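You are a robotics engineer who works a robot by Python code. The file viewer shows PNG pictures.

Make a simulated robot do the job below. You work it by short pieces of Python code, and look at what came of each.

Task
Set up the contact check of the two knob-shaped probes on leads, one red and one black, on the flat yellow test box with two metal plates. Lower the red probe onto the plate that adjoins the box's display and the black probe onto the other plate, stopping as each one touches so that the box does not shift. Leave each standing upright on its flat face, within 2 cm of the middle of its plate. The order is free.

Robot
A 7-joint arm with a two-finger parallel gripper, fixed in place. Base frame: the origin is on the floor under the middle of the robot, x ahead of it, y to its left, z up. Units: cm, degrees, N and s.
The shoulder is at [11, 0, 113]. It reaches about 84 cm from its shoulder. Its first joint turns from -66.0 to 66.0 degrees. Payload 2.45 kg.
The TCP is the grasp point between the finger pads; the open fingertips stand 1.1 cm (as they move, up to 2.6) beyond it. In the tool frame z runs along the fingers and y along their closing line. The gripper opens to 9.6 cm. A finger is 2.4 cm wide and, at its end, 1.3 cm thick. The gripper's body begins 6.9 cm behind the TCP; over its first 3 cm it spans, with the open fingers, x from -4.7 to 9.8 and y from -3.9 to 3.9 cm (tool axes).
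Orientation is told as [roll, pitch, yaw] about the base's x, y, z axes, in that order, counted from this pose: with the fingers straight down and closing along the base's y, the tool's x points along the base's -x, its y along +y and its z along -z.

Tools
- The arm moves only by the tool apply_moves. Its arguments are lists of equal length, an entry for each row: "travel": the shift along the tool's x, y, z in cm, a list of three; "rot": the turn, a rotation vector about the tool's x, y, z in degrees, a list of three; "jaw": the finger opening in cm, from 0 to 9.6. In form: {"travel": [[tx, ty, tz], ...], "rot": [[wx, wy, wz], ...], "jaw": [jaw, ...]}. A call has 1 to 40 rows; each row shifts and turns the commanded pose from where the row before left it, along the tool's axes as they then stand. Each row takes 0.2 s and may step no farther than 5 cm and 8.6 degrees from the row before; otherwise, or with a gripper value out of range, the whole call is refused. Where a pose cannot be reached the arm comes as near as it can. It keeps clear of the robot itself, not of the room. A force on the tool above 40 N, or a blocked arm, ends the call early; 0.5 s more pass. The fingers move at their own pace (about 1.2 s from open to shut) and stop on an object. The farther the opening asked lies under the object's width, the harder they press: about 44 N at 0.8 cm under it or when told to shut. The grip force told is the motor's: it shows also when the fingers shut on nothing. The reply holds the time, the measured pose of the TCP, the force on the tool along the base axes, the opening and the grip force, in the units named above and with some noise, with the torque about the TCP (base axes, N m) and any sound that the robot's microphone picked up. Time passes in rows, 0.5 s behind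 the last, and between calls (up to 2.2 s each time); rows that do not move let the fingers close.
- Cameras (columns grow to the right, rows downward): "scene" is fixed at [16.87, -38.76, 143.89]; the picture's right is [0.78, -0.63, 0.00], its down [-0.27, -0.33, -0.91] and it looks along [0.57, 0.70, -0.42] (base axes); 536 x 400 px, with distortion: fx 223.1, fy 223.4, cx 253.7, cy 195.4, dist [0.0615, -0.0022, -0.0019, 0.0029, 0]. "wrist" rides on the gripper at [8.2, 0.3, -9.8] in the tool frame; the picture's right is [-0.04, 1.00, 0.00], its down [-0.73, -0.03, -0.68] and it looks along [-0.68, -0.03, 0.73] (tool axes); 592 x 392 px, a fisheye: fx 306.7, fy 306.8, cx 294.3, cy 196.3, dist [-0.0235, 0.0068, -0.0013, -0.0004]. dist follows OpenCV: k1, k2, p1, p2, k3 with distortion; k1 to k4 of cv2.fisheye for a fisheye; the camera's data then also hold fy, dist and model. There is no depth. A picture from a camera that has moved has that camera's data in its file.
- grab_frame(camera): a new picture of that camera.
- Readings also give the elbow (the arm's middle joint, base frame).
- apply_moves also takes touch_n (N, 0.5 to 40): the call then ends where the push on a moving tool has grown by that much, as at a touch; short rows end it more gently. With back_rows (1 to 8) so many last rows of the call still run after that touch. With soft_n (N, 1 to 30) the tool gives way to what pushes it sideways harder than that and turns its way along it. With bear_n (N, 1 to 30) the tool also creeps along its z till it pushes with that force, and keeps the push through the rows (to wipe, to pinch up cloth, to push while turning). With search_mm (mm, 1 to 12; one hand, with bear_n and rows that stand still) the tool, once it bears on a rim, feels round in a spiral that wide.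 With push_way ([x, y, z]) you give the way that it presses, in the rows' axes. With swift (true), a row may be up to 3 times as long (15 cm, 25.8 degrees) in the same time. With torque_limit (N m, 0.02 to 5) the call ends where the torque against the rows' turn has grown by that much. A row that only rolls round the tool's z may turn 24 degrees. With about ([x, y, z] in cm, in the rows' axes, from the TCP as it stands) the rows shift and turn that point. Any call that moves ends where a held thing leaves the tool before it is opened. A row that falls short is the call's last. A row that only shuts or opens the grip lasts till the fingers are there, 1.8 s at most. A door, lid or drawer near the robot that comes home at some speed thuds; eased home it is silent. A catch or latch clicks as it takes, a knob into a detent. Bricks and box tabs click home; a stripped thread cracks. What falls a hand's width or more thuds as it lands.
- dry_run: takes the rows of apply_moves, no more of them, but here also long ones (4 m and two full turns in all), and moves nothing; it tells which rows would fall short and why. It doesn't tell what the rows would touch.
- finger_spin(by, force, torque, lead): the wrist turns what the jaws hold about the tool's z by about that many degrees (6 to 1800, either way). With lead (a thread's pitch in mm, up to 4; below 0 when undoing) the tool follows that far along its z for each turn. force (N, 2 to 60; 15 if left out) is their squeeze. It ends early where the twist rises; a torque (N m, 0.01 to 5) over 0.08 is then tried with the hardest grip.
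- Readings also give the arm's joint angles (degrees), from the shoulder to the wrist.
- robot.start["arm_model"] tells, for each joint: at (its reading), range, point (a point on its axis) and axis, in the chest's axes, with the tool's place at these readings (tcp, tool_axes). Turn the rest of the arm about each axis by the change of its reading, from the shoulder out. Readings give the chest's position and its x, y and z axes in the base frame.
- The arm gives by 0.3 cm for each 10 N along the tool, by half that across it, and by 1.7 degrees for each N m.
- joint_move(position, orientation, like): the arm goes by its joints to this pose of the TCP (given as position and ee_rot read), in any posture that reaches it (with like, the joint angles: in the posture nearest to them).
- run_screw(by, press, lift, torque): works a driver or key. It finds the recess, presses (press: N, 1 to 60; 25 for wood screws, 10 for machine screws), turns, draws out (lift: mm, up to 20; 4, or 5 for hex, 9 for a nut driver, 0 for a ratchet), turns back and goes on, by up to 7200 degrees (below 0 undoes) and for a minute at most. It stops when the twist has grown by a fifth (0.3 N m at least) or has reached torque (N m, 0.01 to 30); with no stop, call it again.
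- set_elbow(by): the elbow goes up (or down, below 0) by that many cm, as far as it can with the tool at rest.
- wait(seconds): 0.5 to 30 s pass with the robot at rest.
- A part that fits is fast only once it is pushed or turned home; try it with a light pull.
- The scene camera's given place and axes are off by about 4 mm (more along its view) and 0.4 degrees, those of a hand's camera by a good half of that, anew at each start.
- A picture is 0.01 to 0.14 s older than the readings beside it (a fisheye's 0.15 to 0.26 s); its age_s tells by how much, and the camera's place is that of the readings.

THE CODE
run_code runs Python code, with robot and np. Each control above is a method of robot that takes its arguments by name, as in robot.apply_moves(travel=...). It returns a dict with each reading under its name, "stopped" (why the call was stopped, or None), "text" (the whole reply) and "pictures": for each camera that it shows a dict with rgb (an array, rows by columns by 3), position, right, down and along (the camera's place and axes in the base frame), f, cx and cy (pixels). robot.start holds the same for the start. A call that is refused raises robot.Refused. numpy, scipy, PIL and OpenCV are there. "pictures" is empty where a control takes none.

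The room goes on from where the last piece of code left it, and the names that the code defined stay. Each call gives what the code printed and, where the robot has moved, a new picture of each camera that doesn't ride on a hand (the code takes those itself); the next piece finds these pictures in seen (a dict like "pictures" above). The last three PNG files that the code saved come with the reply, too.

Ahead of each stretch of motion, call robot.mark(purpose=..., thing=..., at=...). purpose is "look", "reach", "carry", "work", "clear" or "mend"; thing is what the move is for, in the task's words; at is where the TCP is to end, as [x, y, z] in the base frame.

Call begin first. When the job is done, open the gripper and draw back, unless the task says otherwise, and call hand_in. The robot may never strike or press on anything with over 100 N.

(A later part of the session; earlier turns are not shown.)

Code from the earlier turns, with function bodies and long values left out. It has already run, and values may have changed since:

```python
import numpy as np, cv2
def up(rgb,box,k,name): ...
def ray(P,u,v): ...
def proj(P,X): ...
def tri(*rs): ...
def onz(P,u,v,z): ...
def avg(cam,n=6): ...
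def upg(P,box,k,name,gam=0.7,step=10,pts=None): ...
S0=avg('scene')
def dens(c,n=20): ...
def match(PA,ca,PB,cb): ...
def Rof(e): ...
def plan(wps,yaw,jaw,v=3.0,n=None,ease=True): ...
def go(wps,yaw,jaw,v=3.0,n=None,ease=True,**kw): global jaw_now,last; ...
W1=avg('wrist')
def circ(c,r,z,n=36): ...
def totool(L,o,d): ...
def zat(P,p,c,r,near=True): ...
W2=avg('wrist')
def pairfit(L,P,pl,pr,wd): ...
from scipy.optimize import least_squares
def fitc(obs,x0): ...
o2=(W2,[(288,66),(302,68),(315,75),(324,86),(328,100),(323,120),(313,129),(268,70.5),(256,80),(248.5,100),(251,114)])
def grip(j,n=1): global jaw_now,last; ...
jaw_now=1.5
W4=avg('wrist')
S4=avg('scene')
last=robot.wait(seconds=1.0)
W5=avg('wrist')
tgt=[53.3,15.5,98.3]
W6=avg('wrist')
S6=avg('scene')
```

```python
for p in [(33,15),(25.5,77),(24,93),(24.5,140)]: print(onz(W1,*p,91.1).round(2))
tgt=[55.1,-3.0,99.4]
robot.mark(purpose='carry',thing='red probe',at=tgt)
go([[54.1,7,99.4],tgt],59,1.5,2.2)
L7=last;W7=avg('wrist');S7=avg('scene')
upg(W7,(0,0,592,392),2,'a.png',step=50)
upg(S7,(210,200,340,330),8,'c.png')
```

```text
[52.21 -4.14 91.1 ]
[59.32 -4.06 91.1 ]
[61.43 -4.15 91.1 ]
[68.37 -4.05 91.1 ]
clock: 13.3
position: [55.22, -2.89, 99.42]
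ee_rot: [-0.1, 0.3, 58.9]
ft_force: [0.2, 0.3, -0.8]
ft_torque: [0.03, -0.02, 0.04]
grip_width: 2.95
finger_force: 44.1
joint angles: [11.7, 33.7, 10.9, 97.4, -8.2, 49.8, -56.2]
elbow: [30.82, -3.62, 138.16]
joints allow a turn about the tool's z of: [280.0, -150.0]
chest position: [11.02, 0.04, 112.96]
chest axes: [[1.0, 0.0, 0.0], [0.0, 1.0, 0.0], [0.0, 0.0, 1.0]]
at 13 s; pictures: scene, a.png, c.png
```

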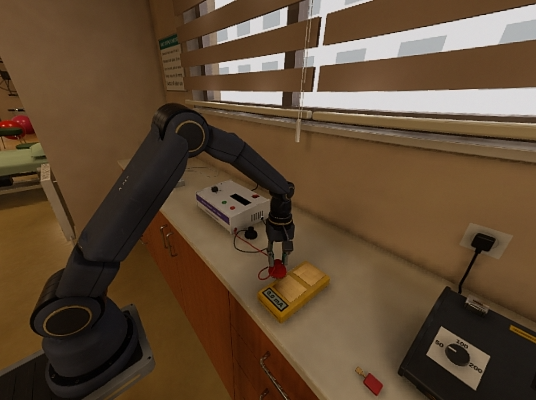

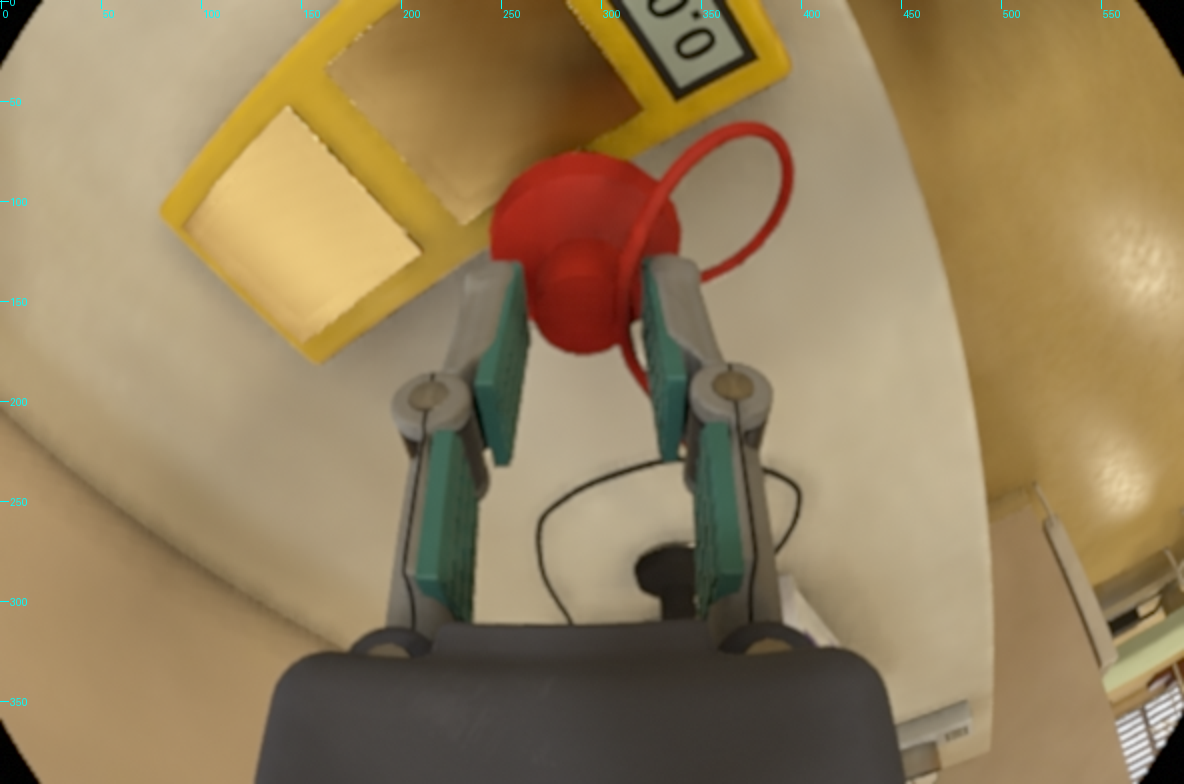

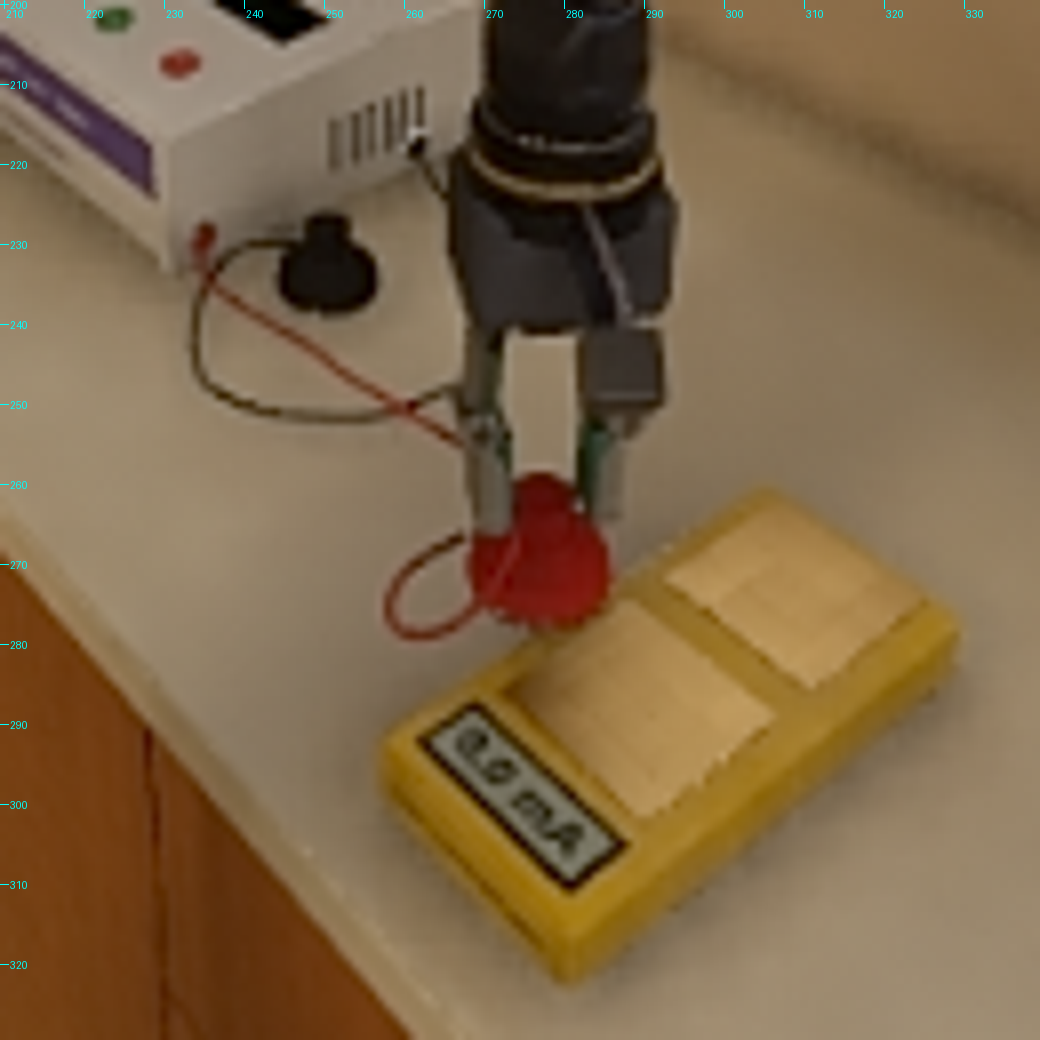

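```python
c1=[((272.5,285.5),(321.5,53),(33,15)),((288,274),(232.5,111.5),(25.5,77)),((306.8,289),(162.5,33.5),None)]
c2=[((292.5,271.7),(211,126),(24,93)),((306.5,261.5),(153,171.5),(24.5,140)),((325.3,274),(92,113),None),((311,286),(144.5,52.5),None)]
for s_,w_,v_ in c1+c2:
    print(tri(ray(S0,s_[0]+.4,s_[1]+1.0),ray(W7,*w_))[0].round(2), None if v_ is None else tri(ray(W1,*v_),ray(W7,*w_))[0].round(2), onz(W7,*w_,91.15).round(2))
P1=(onz(W7,*c1[0][1],91.15)+onz(W7,*c1[2][1],91.15))/2;P2=np.mean([onz(W7,*c[1],91.15) for c in c2],0);print(P1,P2)
def cfit(P,ps,z):
    q=np.array([onz(P,*p,z) for p in ps]);return least_squares(lambda x:np.hypot(*(q[:,:2]-x[:2]).T)-x[2],[*q.mean(0)[:2],1]).x.round(2)
print('held',cfit(W7,[(292,86.5),(308,89),(322,96),(333,106),(339.5,120),(274,89),(259,97),(249,109),(245,122)],99.42-4.6))
```

```text
[52.1  -4.48 91.26] [52.3  -4.46 90.76] [52.19 -4.6  91.15]
[58.77 -4.47 91.69] [59.44 -4.3  90.81] [59.17 -4.44 91.15]
[ 59.04 -11.45  91.32] None [ 59.24 -11.53  91.15]
[60.83 -4.47 91.41] [61.46 -4.33 90.86] [61.13 -4.47 91.15]
[67.17 -4.63 92.05] [68.48 -4.22 90.83] [67.99 -4.37 91.15]
[ 67.84 -11.39  91.45] None [ 68.04 -11.41  91.15]
[ 60.97 -11.42  91.16] None [ 61.08 -11.46  91.15]
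[55.71932919 -8.06486351 91.15      ] [64.56084769 -7.92563095 91.15      ]
held [55.54 -2.72  2.63]
at 13 s; pictures: none, as the robot has not moved
```

```python
robot.mark(purpose='carry',thing='red probe',at=[55.5,-7.9,97.1])
go([[55.45,-6.9,99.0],[55.5,-7.9,98.2]],59,1.5,1.5)
def lower(d,step=0.15,t=2.0):
    global last
    n=int(round(d/step));last=robot.apply_moves(travel=[[0,0,step]]*n,rot=[[0,0,0]]*n,jaw=[jaw_now]*n,touch_n=t);print(last['text']);return last
if abs(last['grip_width']-2.95)<0.15 and np.linalg.norm(last['ft_force'])<3: lower(1.8)
L8=last;W8=avg('wrist');S8=avg('scene')
upg(W8,(100,0,450,250),3,'a.png',step=50)
upg(S8,(240,230,340,330),10,'c.png')
```

```text
clock: 14.9
position: [55.48, -7.43, 98.31]
ee_rot: [0.5, -0.7, 59.5]
ft_force: [2.3, 15.2, -3.6]
ft_torque: [0.21, -0.03, -0.08]
grip_width: 2.95
finger_force: 44.1
joint angles: [18.0, 36.2, 11.1, 95.8, -7.5, 48.9, -63.5]
elbow: [31.22, -6.1, 137.34]
joints allow a turn about the tool's z of: [290.0, -150.0]
chest position: [11.03, 0.07, 112.96]
chest axes: [[1.0, 0.0, -0.0001], [0.0, 1.0, -0.0003], [0.0001, 0.0003, 1.0]]
at 15 s; pictures: scene, a.png, c.png
```

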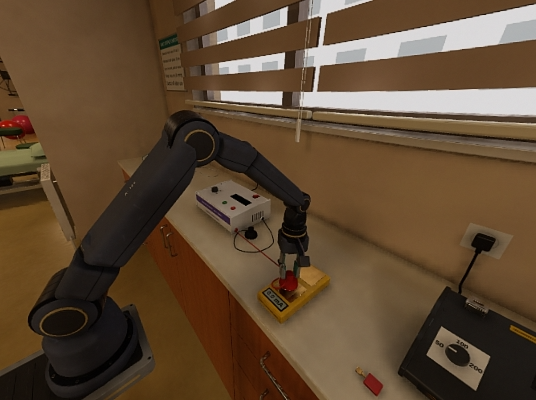

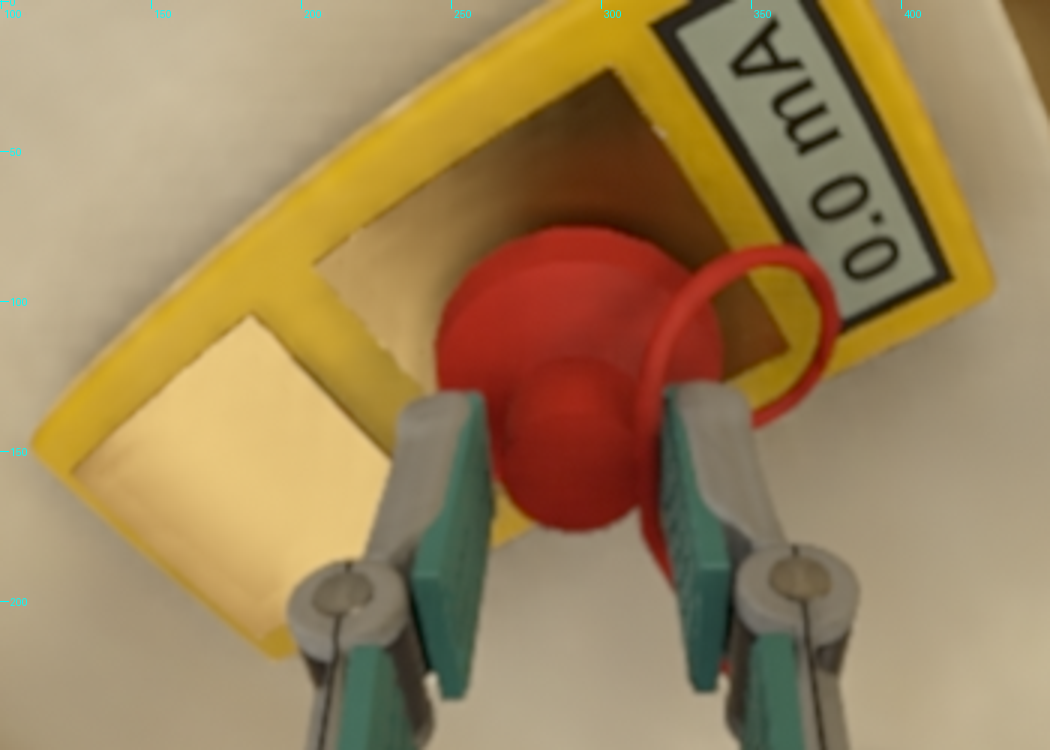

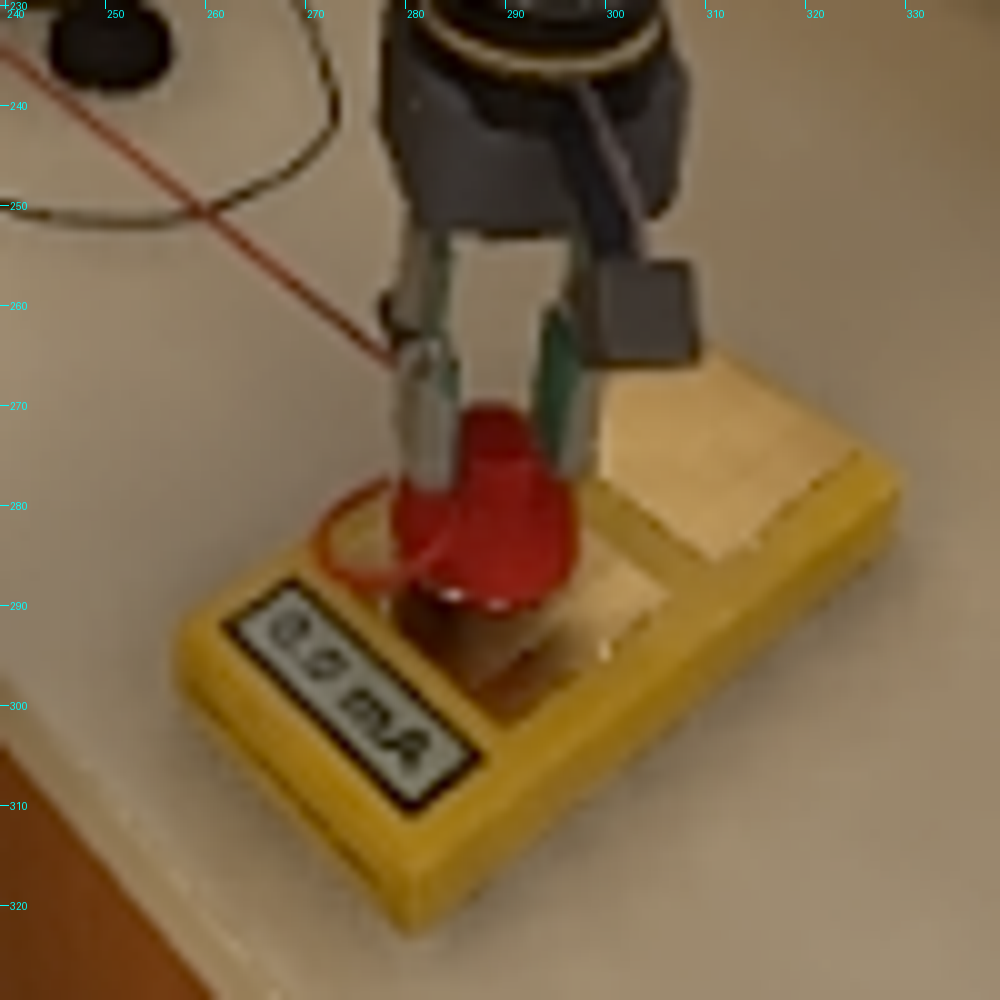

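```python
robot.mark(purpose='mend',thing='red probe',at=[55.55,-7.15,97.85])
Rc=Rof([0,0,59]);d=Rc.T@np.array([0.08,0.8,-0.4])
last=robot.apply_moves(travel=[(d/2).tolist()]*2,rot=[[0,0,0]]*2,jaw=[1.5]*2);print(last['text'])
L9=last;W9=avg('wrist');S9=avg('scene')
upg(W9,(100,0,450,250),3,'a.png',step=50)
upg(S9,(185,170,340,330),6,'c.png')
D=dict(S9);D['rgb']=np.clip(128+3*(S9['rgb']-S0['rgb']),0,255);upg(D,(185,170,340,330),5,'b.png',gam=1)
```

```text
clock: 15.7
position: [55.53, -7.29, 97.87]
ee_rot: [0.1, -0.1, 59.4]
ft_force: [-0.3, 1.0, -1.2]
ft_torque: [0.03, -0.02, 0.0]
grip_width: 2.95
finger_force: 43.5
joint angles: [17.0, 36.4, 10.6, 96.3, -8.2, 48.2, -62.3]
elbow: [31.24, -5.58, 137.52]
joints allow a turn about the tool's z of: [280.0, -150.0]
chest position: [11.02, 0.04, 112.96]
chest axes: [[1.0, 0.0, 0.0], [0.0, 1.0, 0.0], [0.0, 0.0, 1.0]]
at 16 s; pictures: scene, a.png, c.png, b.png
```

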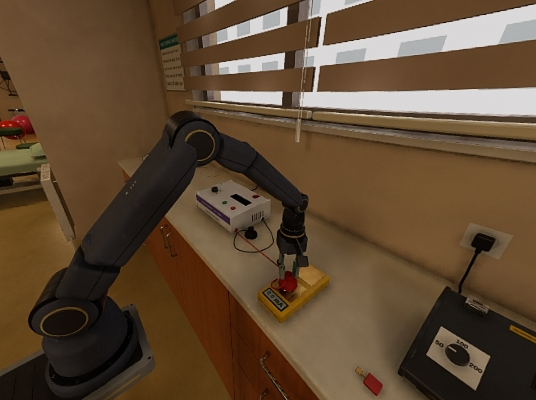

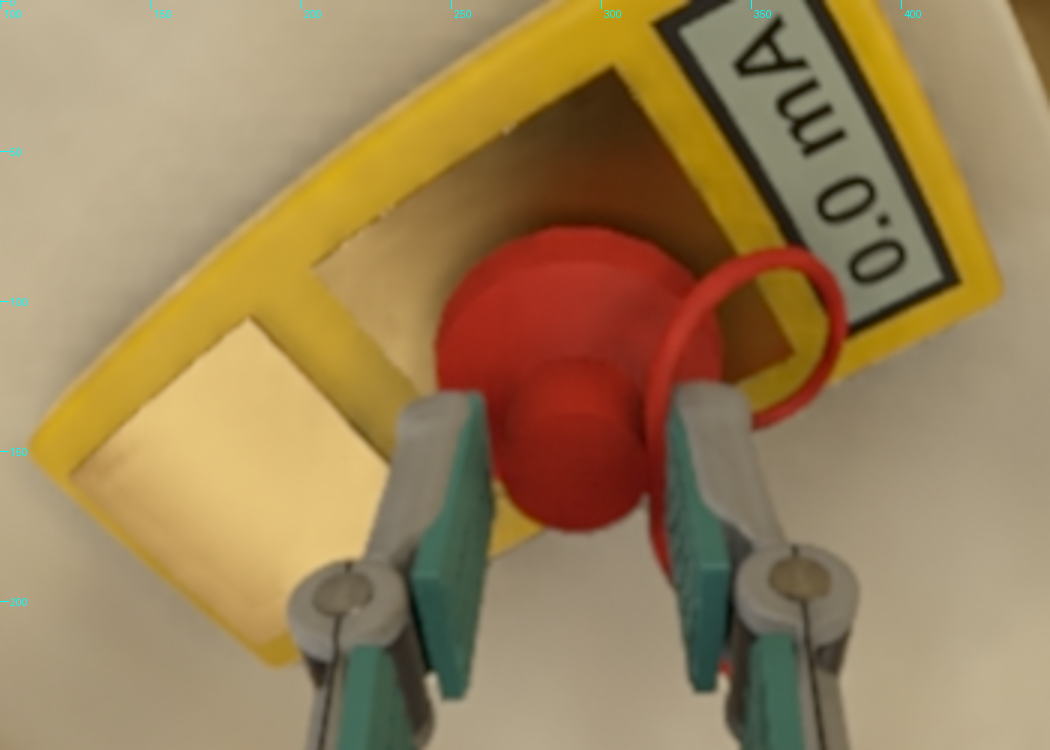

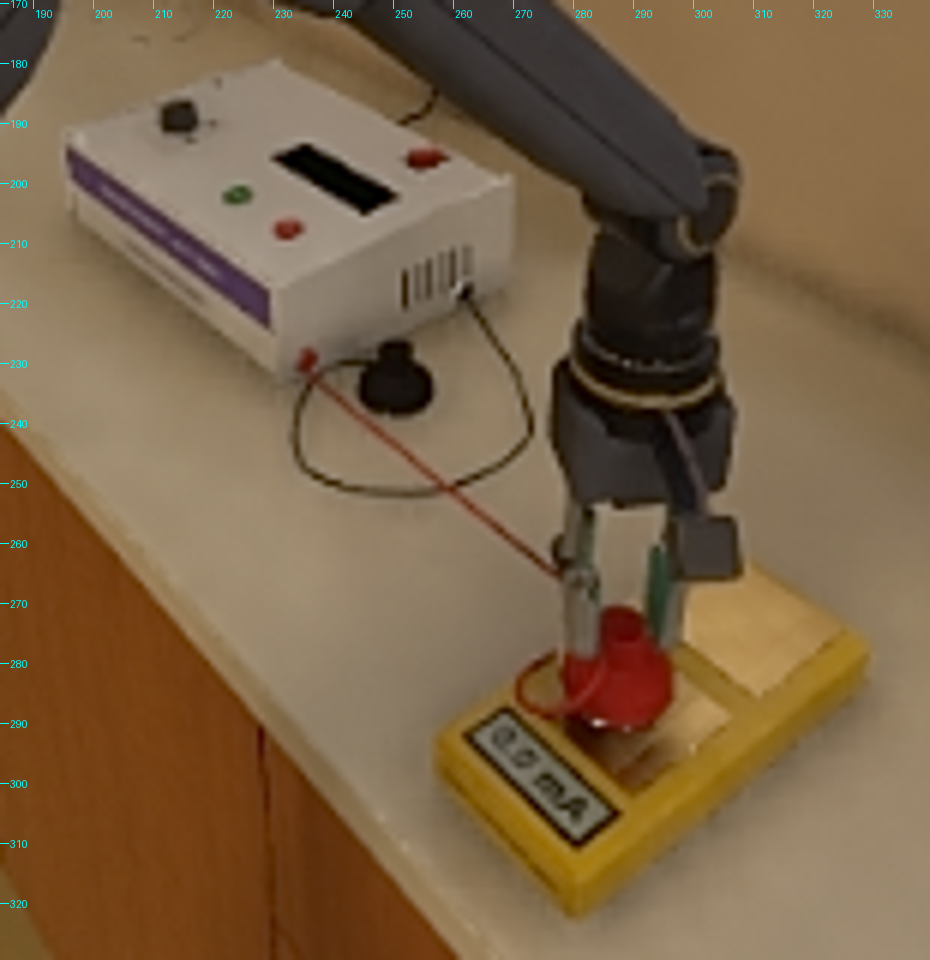

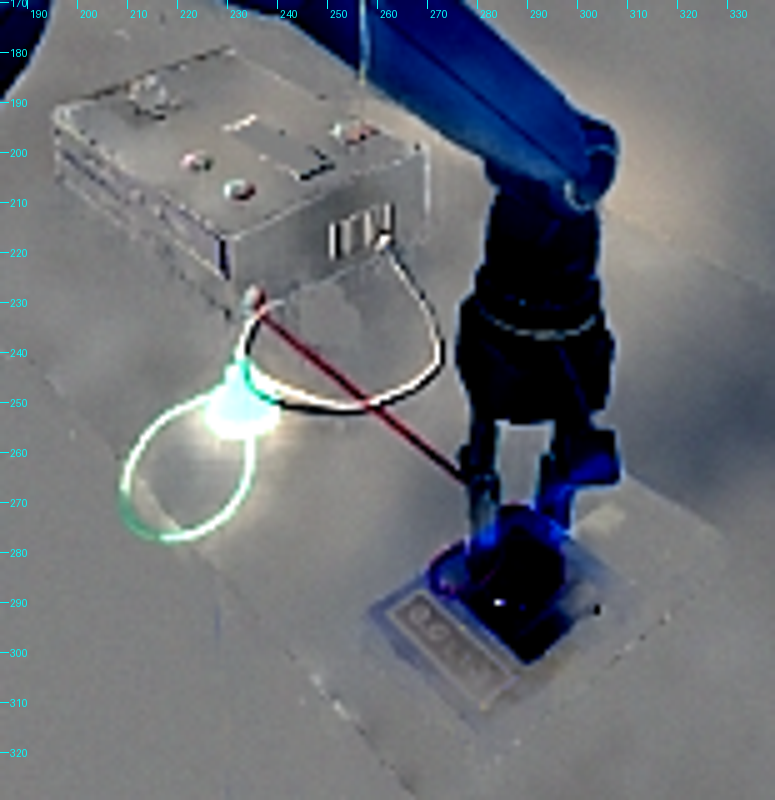

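```python
robot.mark(purpose='carry',thing='red probe',at=[55.53,-7.25,97.0])
lower(1.5,0.125,2.0)
L10=last;W10=avg('wrist');S10=avg('scene')
upg(W10,(100,0,450,250),3,'a.png',step=50)
upg(S10,(240,230,340,330),10,'c.png')
```

```text
clock: 17.7
position: [55.54, -7.22, 97.26]
ee_rot: [0.0, -0.1, 59.4]
ft_force: [-0.2, 0.8, 0.2]
ft_torque: [-0.01, 0.05, 0.02]
grip_width: 2.95
finger_force: 44.5
joint angles: [16.8, 37.1, 10.5, 96.4, -8.4, 47.4, -62.1]
elbow: [31.75, -5.81, 137.13]
joints allow a turn about the tool's z of: [280.0, -150.0]
chest position: [11.02, 0.04, 112.96]
chest axes: [[1.0, 0.0, 0.0], [0.0, 1.0, 0.0], [0.0, 0.0, 1.0]]
stopped in row 8: the force on the tool changed by as much as was asked; the commanded pose now lies on the row's line, as far along as the tool got
at 18 s; pictures: scene, a.png, c.png
```

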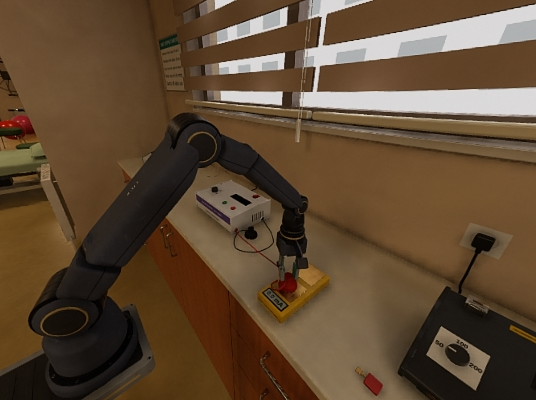

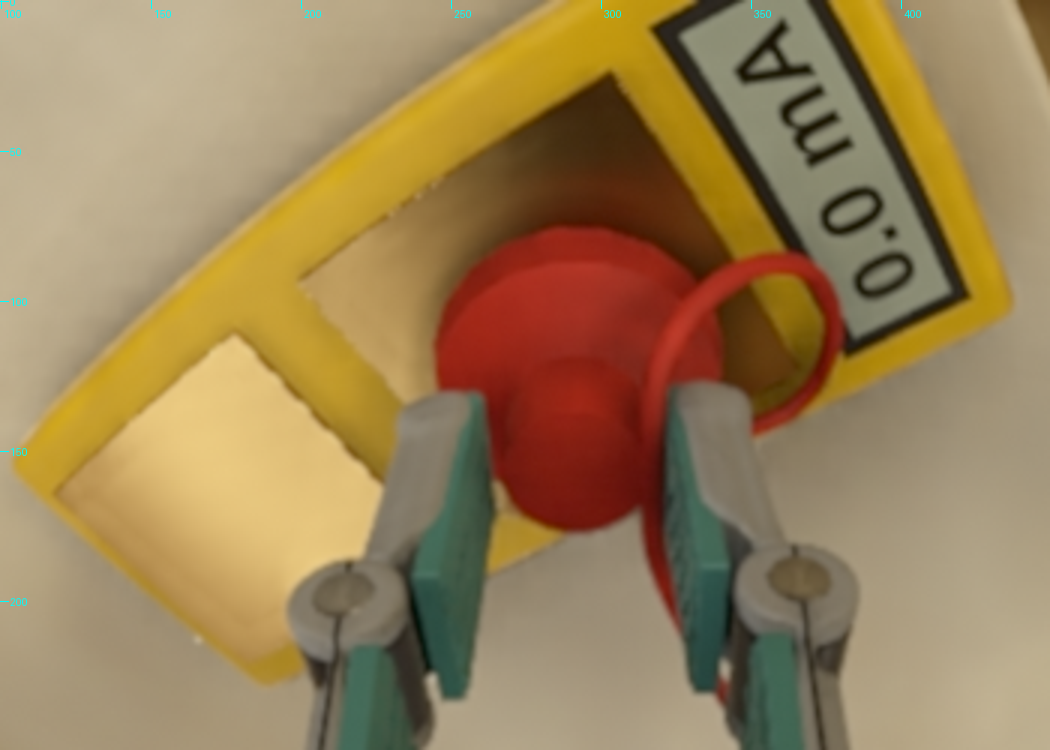

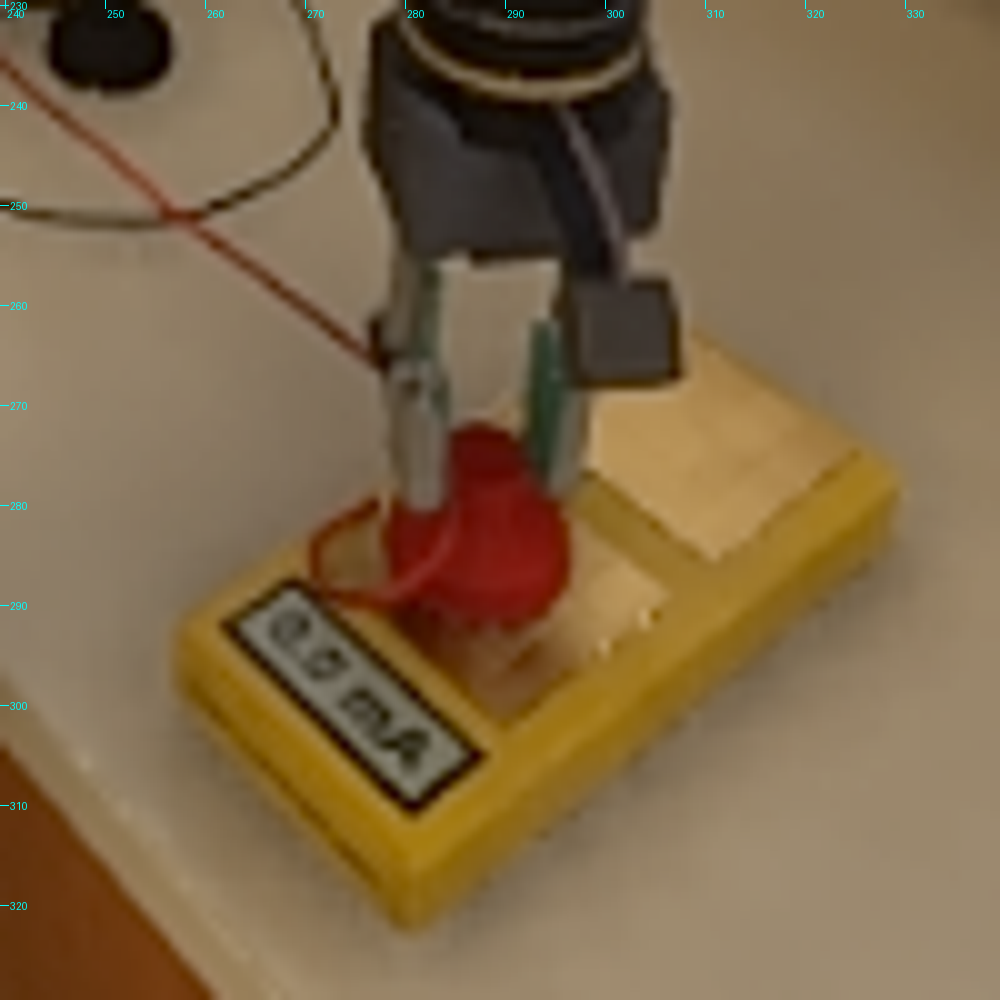

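```python
robot.mark(purpose='clear',thing='red probe',at=[55.54,-7.22,101.3])
last=robot.apply_moves(travel=[[0,0,0]]*3+[[0,0,-.3],[0,0,-.7],[0,0,-1.0],[0,0,-1.2],[0,0,-.8]],rot=[[0,0,0]]*8,jaw=[4.2]*6+[4.6,5.0]);jaw_now=5.0;print(last['text'])
L11=last;W11=avg('wrist');S11=avg('scene')
upg(W11,(0,0,592,392),2,'a.png',step=50)
upg(S11,(210,200,340,330),8,'c.png')
```

```text
clock: 21.2
position: [55.49, -7.2, 101.17]
ee_rot: [0.0, -0.1, 59.4]
ft_force: [0.0, -0.6, 0.0]
ft_torque: [0.0, -0.04, 0.0]
grip_width: 5.01
finger_force: 0.1
joint angles: [17.4, 33.0, 11.2, 94.6, -7.5, 53.1, -62.9]
elbow: [30.05, -5.18, 138.69]
joints allow a turn about the tool's z of: [280.0, -150.0]
chest position: [11.02, 0.04, 112.96]
chest axes: [[1.0, 0.0, 0.0], [0.0, 1.0, 0.0], [0.0, 0.0, 1.0]]
at 21 s; pictures: scene, a.png, c.png
```

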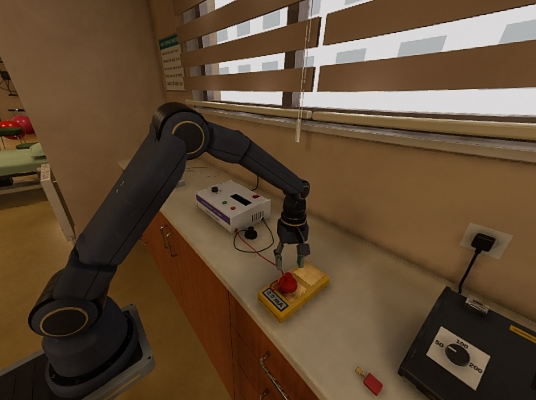

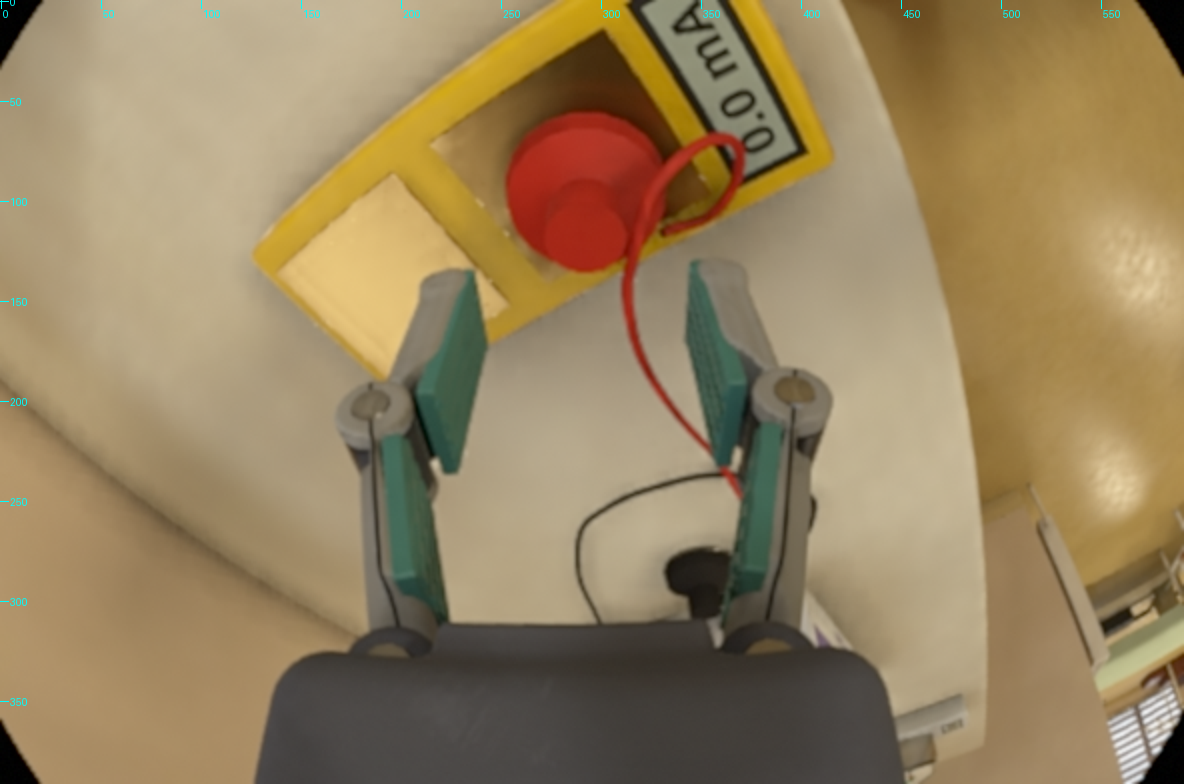

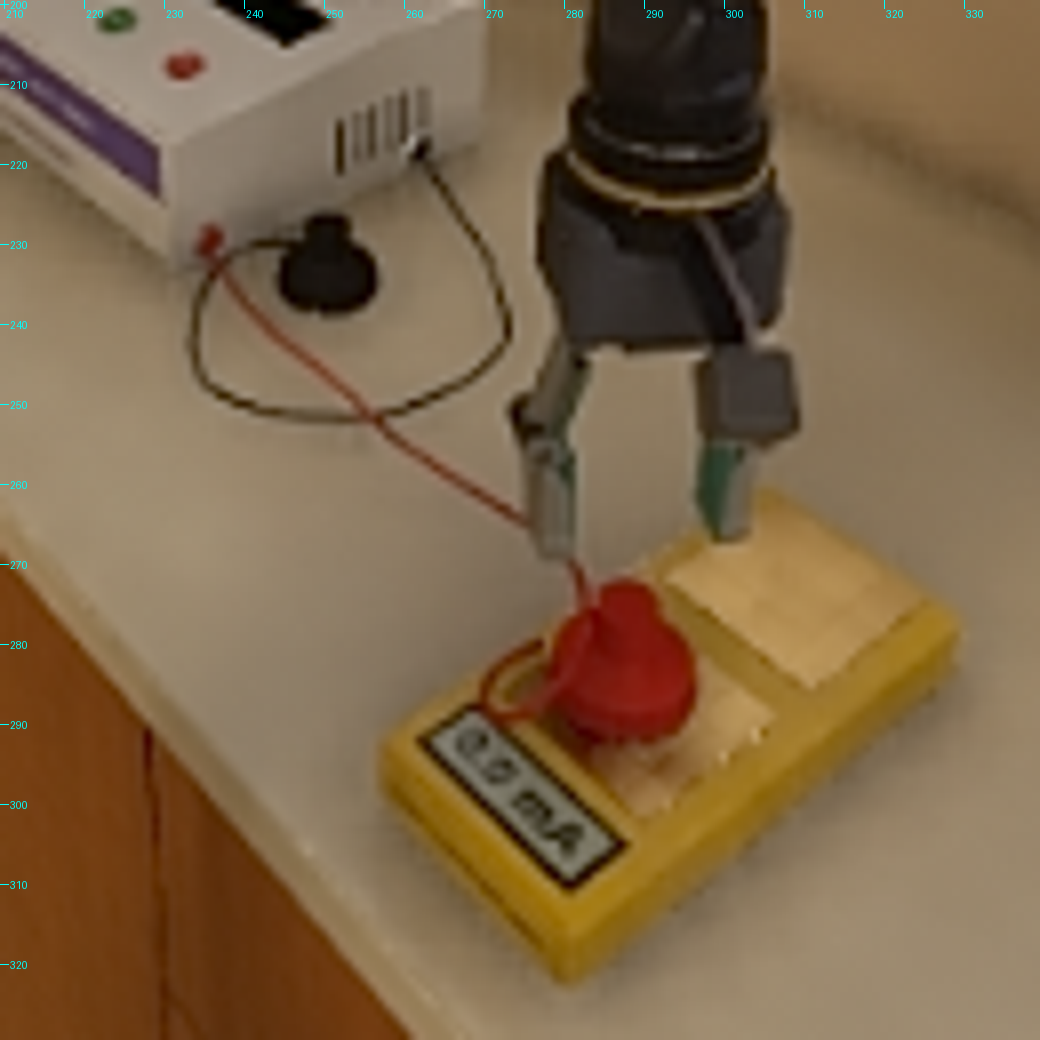

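```python
tgt=[64.95,22.55,97.6]
robot.mark(purpose='reach',thing='black probe',at=tgt)
go([[60,6,102],[64.3,20,100.3],tgt],62,4.6,3.5)
L12=last;W12=avg('wrist');S12=avg('scene')
upg(W12,(0,0,592,392),2,'a.png',step=50)
upg(W12,(215,30,465,210),4,'b.png',step=10,gam=0.45)
upg(S12,(220,215,280,265),16,'c.png')
```

```text
clock: 24.3
position: [64.95, 22.47, 97.75]
ee_rot: [0.1, 0.0, 61.9]
ft_force: [0.4, 0.2, -0.2]
ft_torque: [0.01, 0.01, 0.01]
grip_width: 4.69
finger_force: 0.0
joint angles: [-17.8, 61.1, 12.2, 48.1, -11.1, 71.7, -34.6]
elbow: [38.88, 9.52, 126.46]
joints allow a turn about the tool's z of: [220.0, -150.0]
chest position: [11.02, 0.04, 112.96]
chest axes: [[1.0, 0.0, 0.0], [0.0, 1.0, 0.0], [0.0, 0.0, 1.0]]
at 24 s; pictures: scene, a.png, b.png, c.png
```

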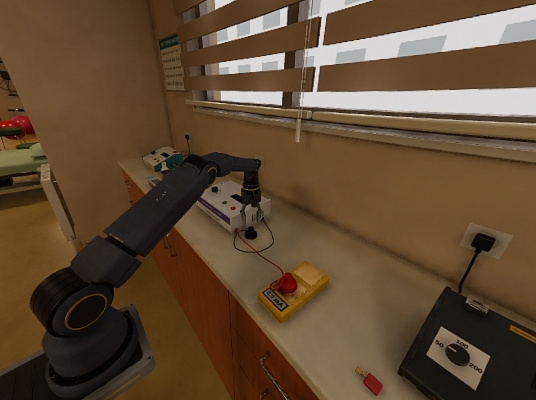

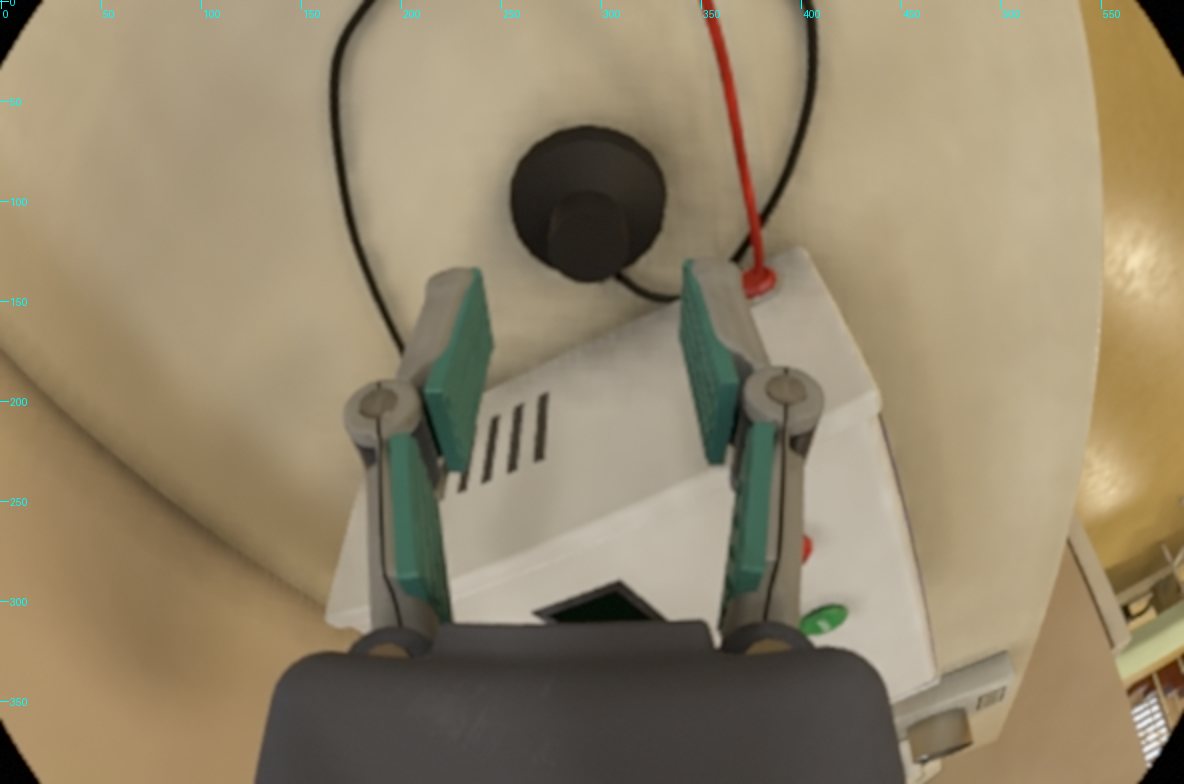

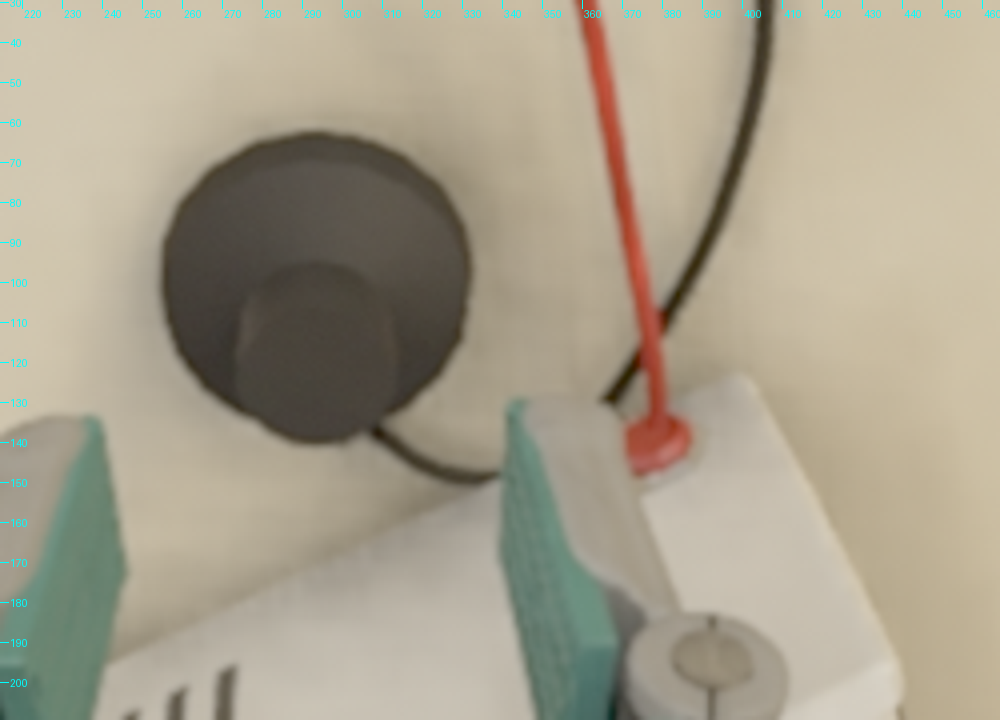

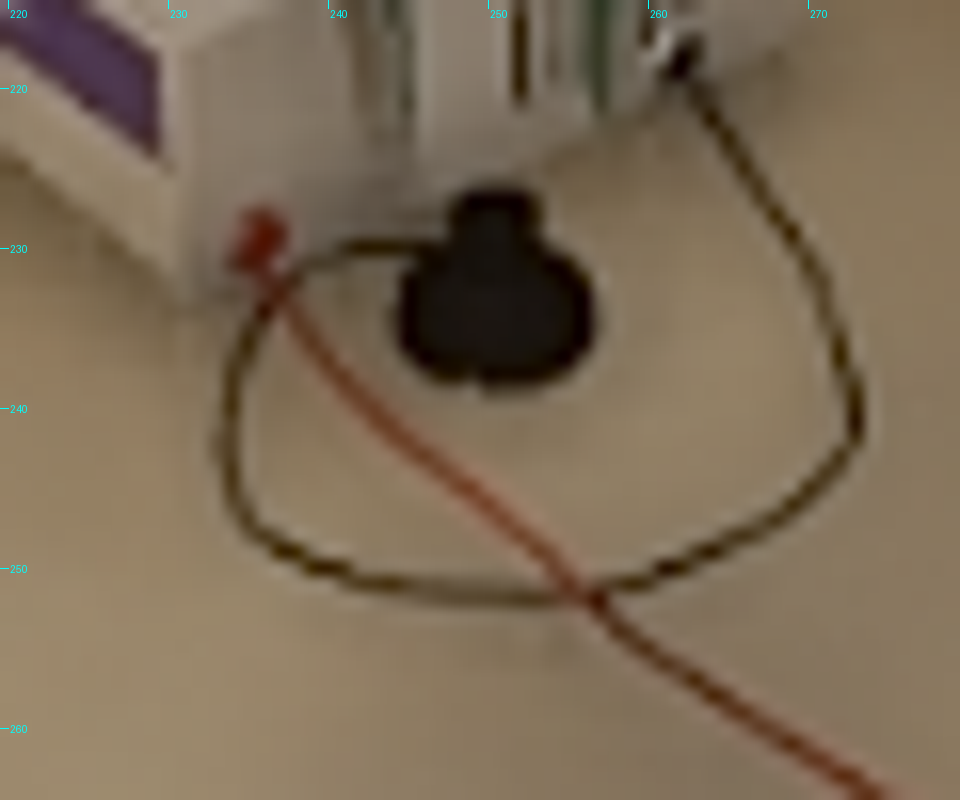

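```python
ps=[(293,69.5),(308,72),(320,79),(329,90),(332,101),(327,119),(316,131),(278,72),(266,79),(257.5,90),(255.3,102),(260,118),(271,130)]
for z in (89.2,89.5,89.8): print(z,cfit(W12,ps,z))
print(cfit(W12,[(273.5,121),(278,133),(293,140.3),(308,134),(313.5,121)],92.25))
# for comparison: red at its pre-grasp, later gripped at TCP (53.22,18.2)
print(cfit(W2,o2[1],89.5))
```

```text
89.2 [65.36 22.91  2.5 ]
89.5 [65.29 22.79  2.46]
89.8 [65.21 22.67  2.41]
[65.21 22.66  1.12]
[53.57 18.13  2.53]
at 24 s; pictures: none, as the robot has not moved
```

```python
tgt=[65.0,22.73,93.85]
robot.mark(purpose='reach',thing='black probe',at=tgt)
r=go([tgt],62,4.6,1.5,touch_n=5)
if not r['stopped']: grip(1.6)
L13=last;W13=avg('wrist');S13=avg('scene')
upg(W13,(190,50,400,240),5,'b.png',step=10,gam=0.5)
```

```text
clock: 26.3
position: [65.06, 22.59, 93.78]
ee_rot: [0.1, -0.1, 61.9]
ft_force: [-1.2, -0.1, -0.1]
ft_torque: [0.01, 0.03, -0.01]
grip_width: 4.69
finger_force: 0.1
joint angles: [-17.9, 64.5, 11.8, 49.2, -11.4, 67.1, -34.3]
elbow: [39.66, 9.96, 124.54]
joints allow a turn about the tool's z of: [230.0, -150.0]
chest position: [11.02, 0.04, 112.96]
chest axes: [[1.0, 0.0, 0.0], [0.0, 1.0, 0.0], [0.0, 0.0, 1.0]]
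clock: 27.7
position: [65.17, 22.7, 93.83]
ee_rot: [0.1, -0.1, 61.9]
ft_force: [0.7, -0.4, 0.3]
mean force: [-0.15, 0.12, -0.05]
ft_torque: [0.03, 0.03, -0.01]
grip_width: 3.12
finger_force: 44.0
joint angles: [-17.9, 64.4, 11.8, 49.3, -11.4, 67.2, -34.3]
elbow: [39.52, 9.66, 124.55]
joints allow a turn about the tool's z of: [230.0, -150.0]
chest position: [11.02, 0.04, 112.96]
chest axes: [[1.0, 0.0, 0.0], [0.0, 1.0, 0.0], [0.0, 0.0, 1.0]]
at 28 s; pictures: scene, b.png
```

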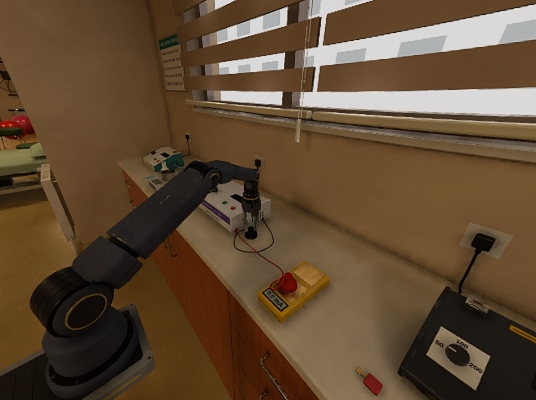

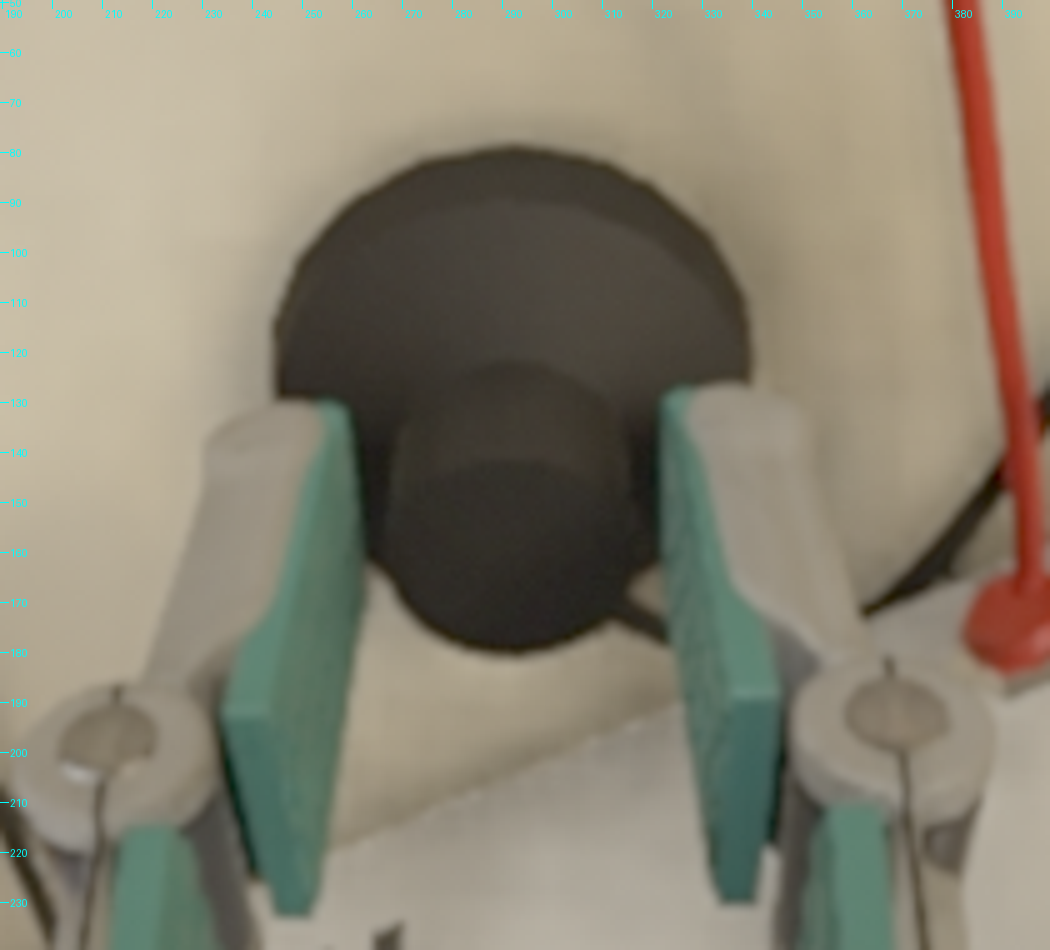

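```python
tgt=[67.2,2.5,98.7]
robot.mark(purpose='carry',thing='black probe',at=tgt)
go([[65.5,22.0,95.3],[68,16,96.2],[68.5,9,97.3],tgt],62,1.6,2.2)
L14=last;W14=avg('wrist');S14=avg('scene')
upg(W14,(0,0,592,392),2,'a.png',step=50)
upg(S14,(210,200,340,330),8,'c.png')
```

```text
clock: 31.2
position: [67.07, 2.71, 98.56]
ee_rot: [0.1, -0.1, 61.8]
ft_force: [-0.8, 0.3, -0.9]
ft_torque: [-0.01, 0.0, -0.03]
grip_width: 3.12
finger_force: 43.8
joint angles: [3.2, 54.9, 12.2, 58.8, -10.7, 67.3, -53.8]
elbow: [38.89, -0.99, 129.24]
joints allow a turn about the tool's z of: [250.0, -130.0]
chest position: [11.02, 0.04, 112.96]
chest axes: [[1.0, 0.0, 0.0], [0.0, 1.0, 0.0], [0.0, 0.0, 1.0]]
at 31 s; pictures: scene, a.png, c.png
```

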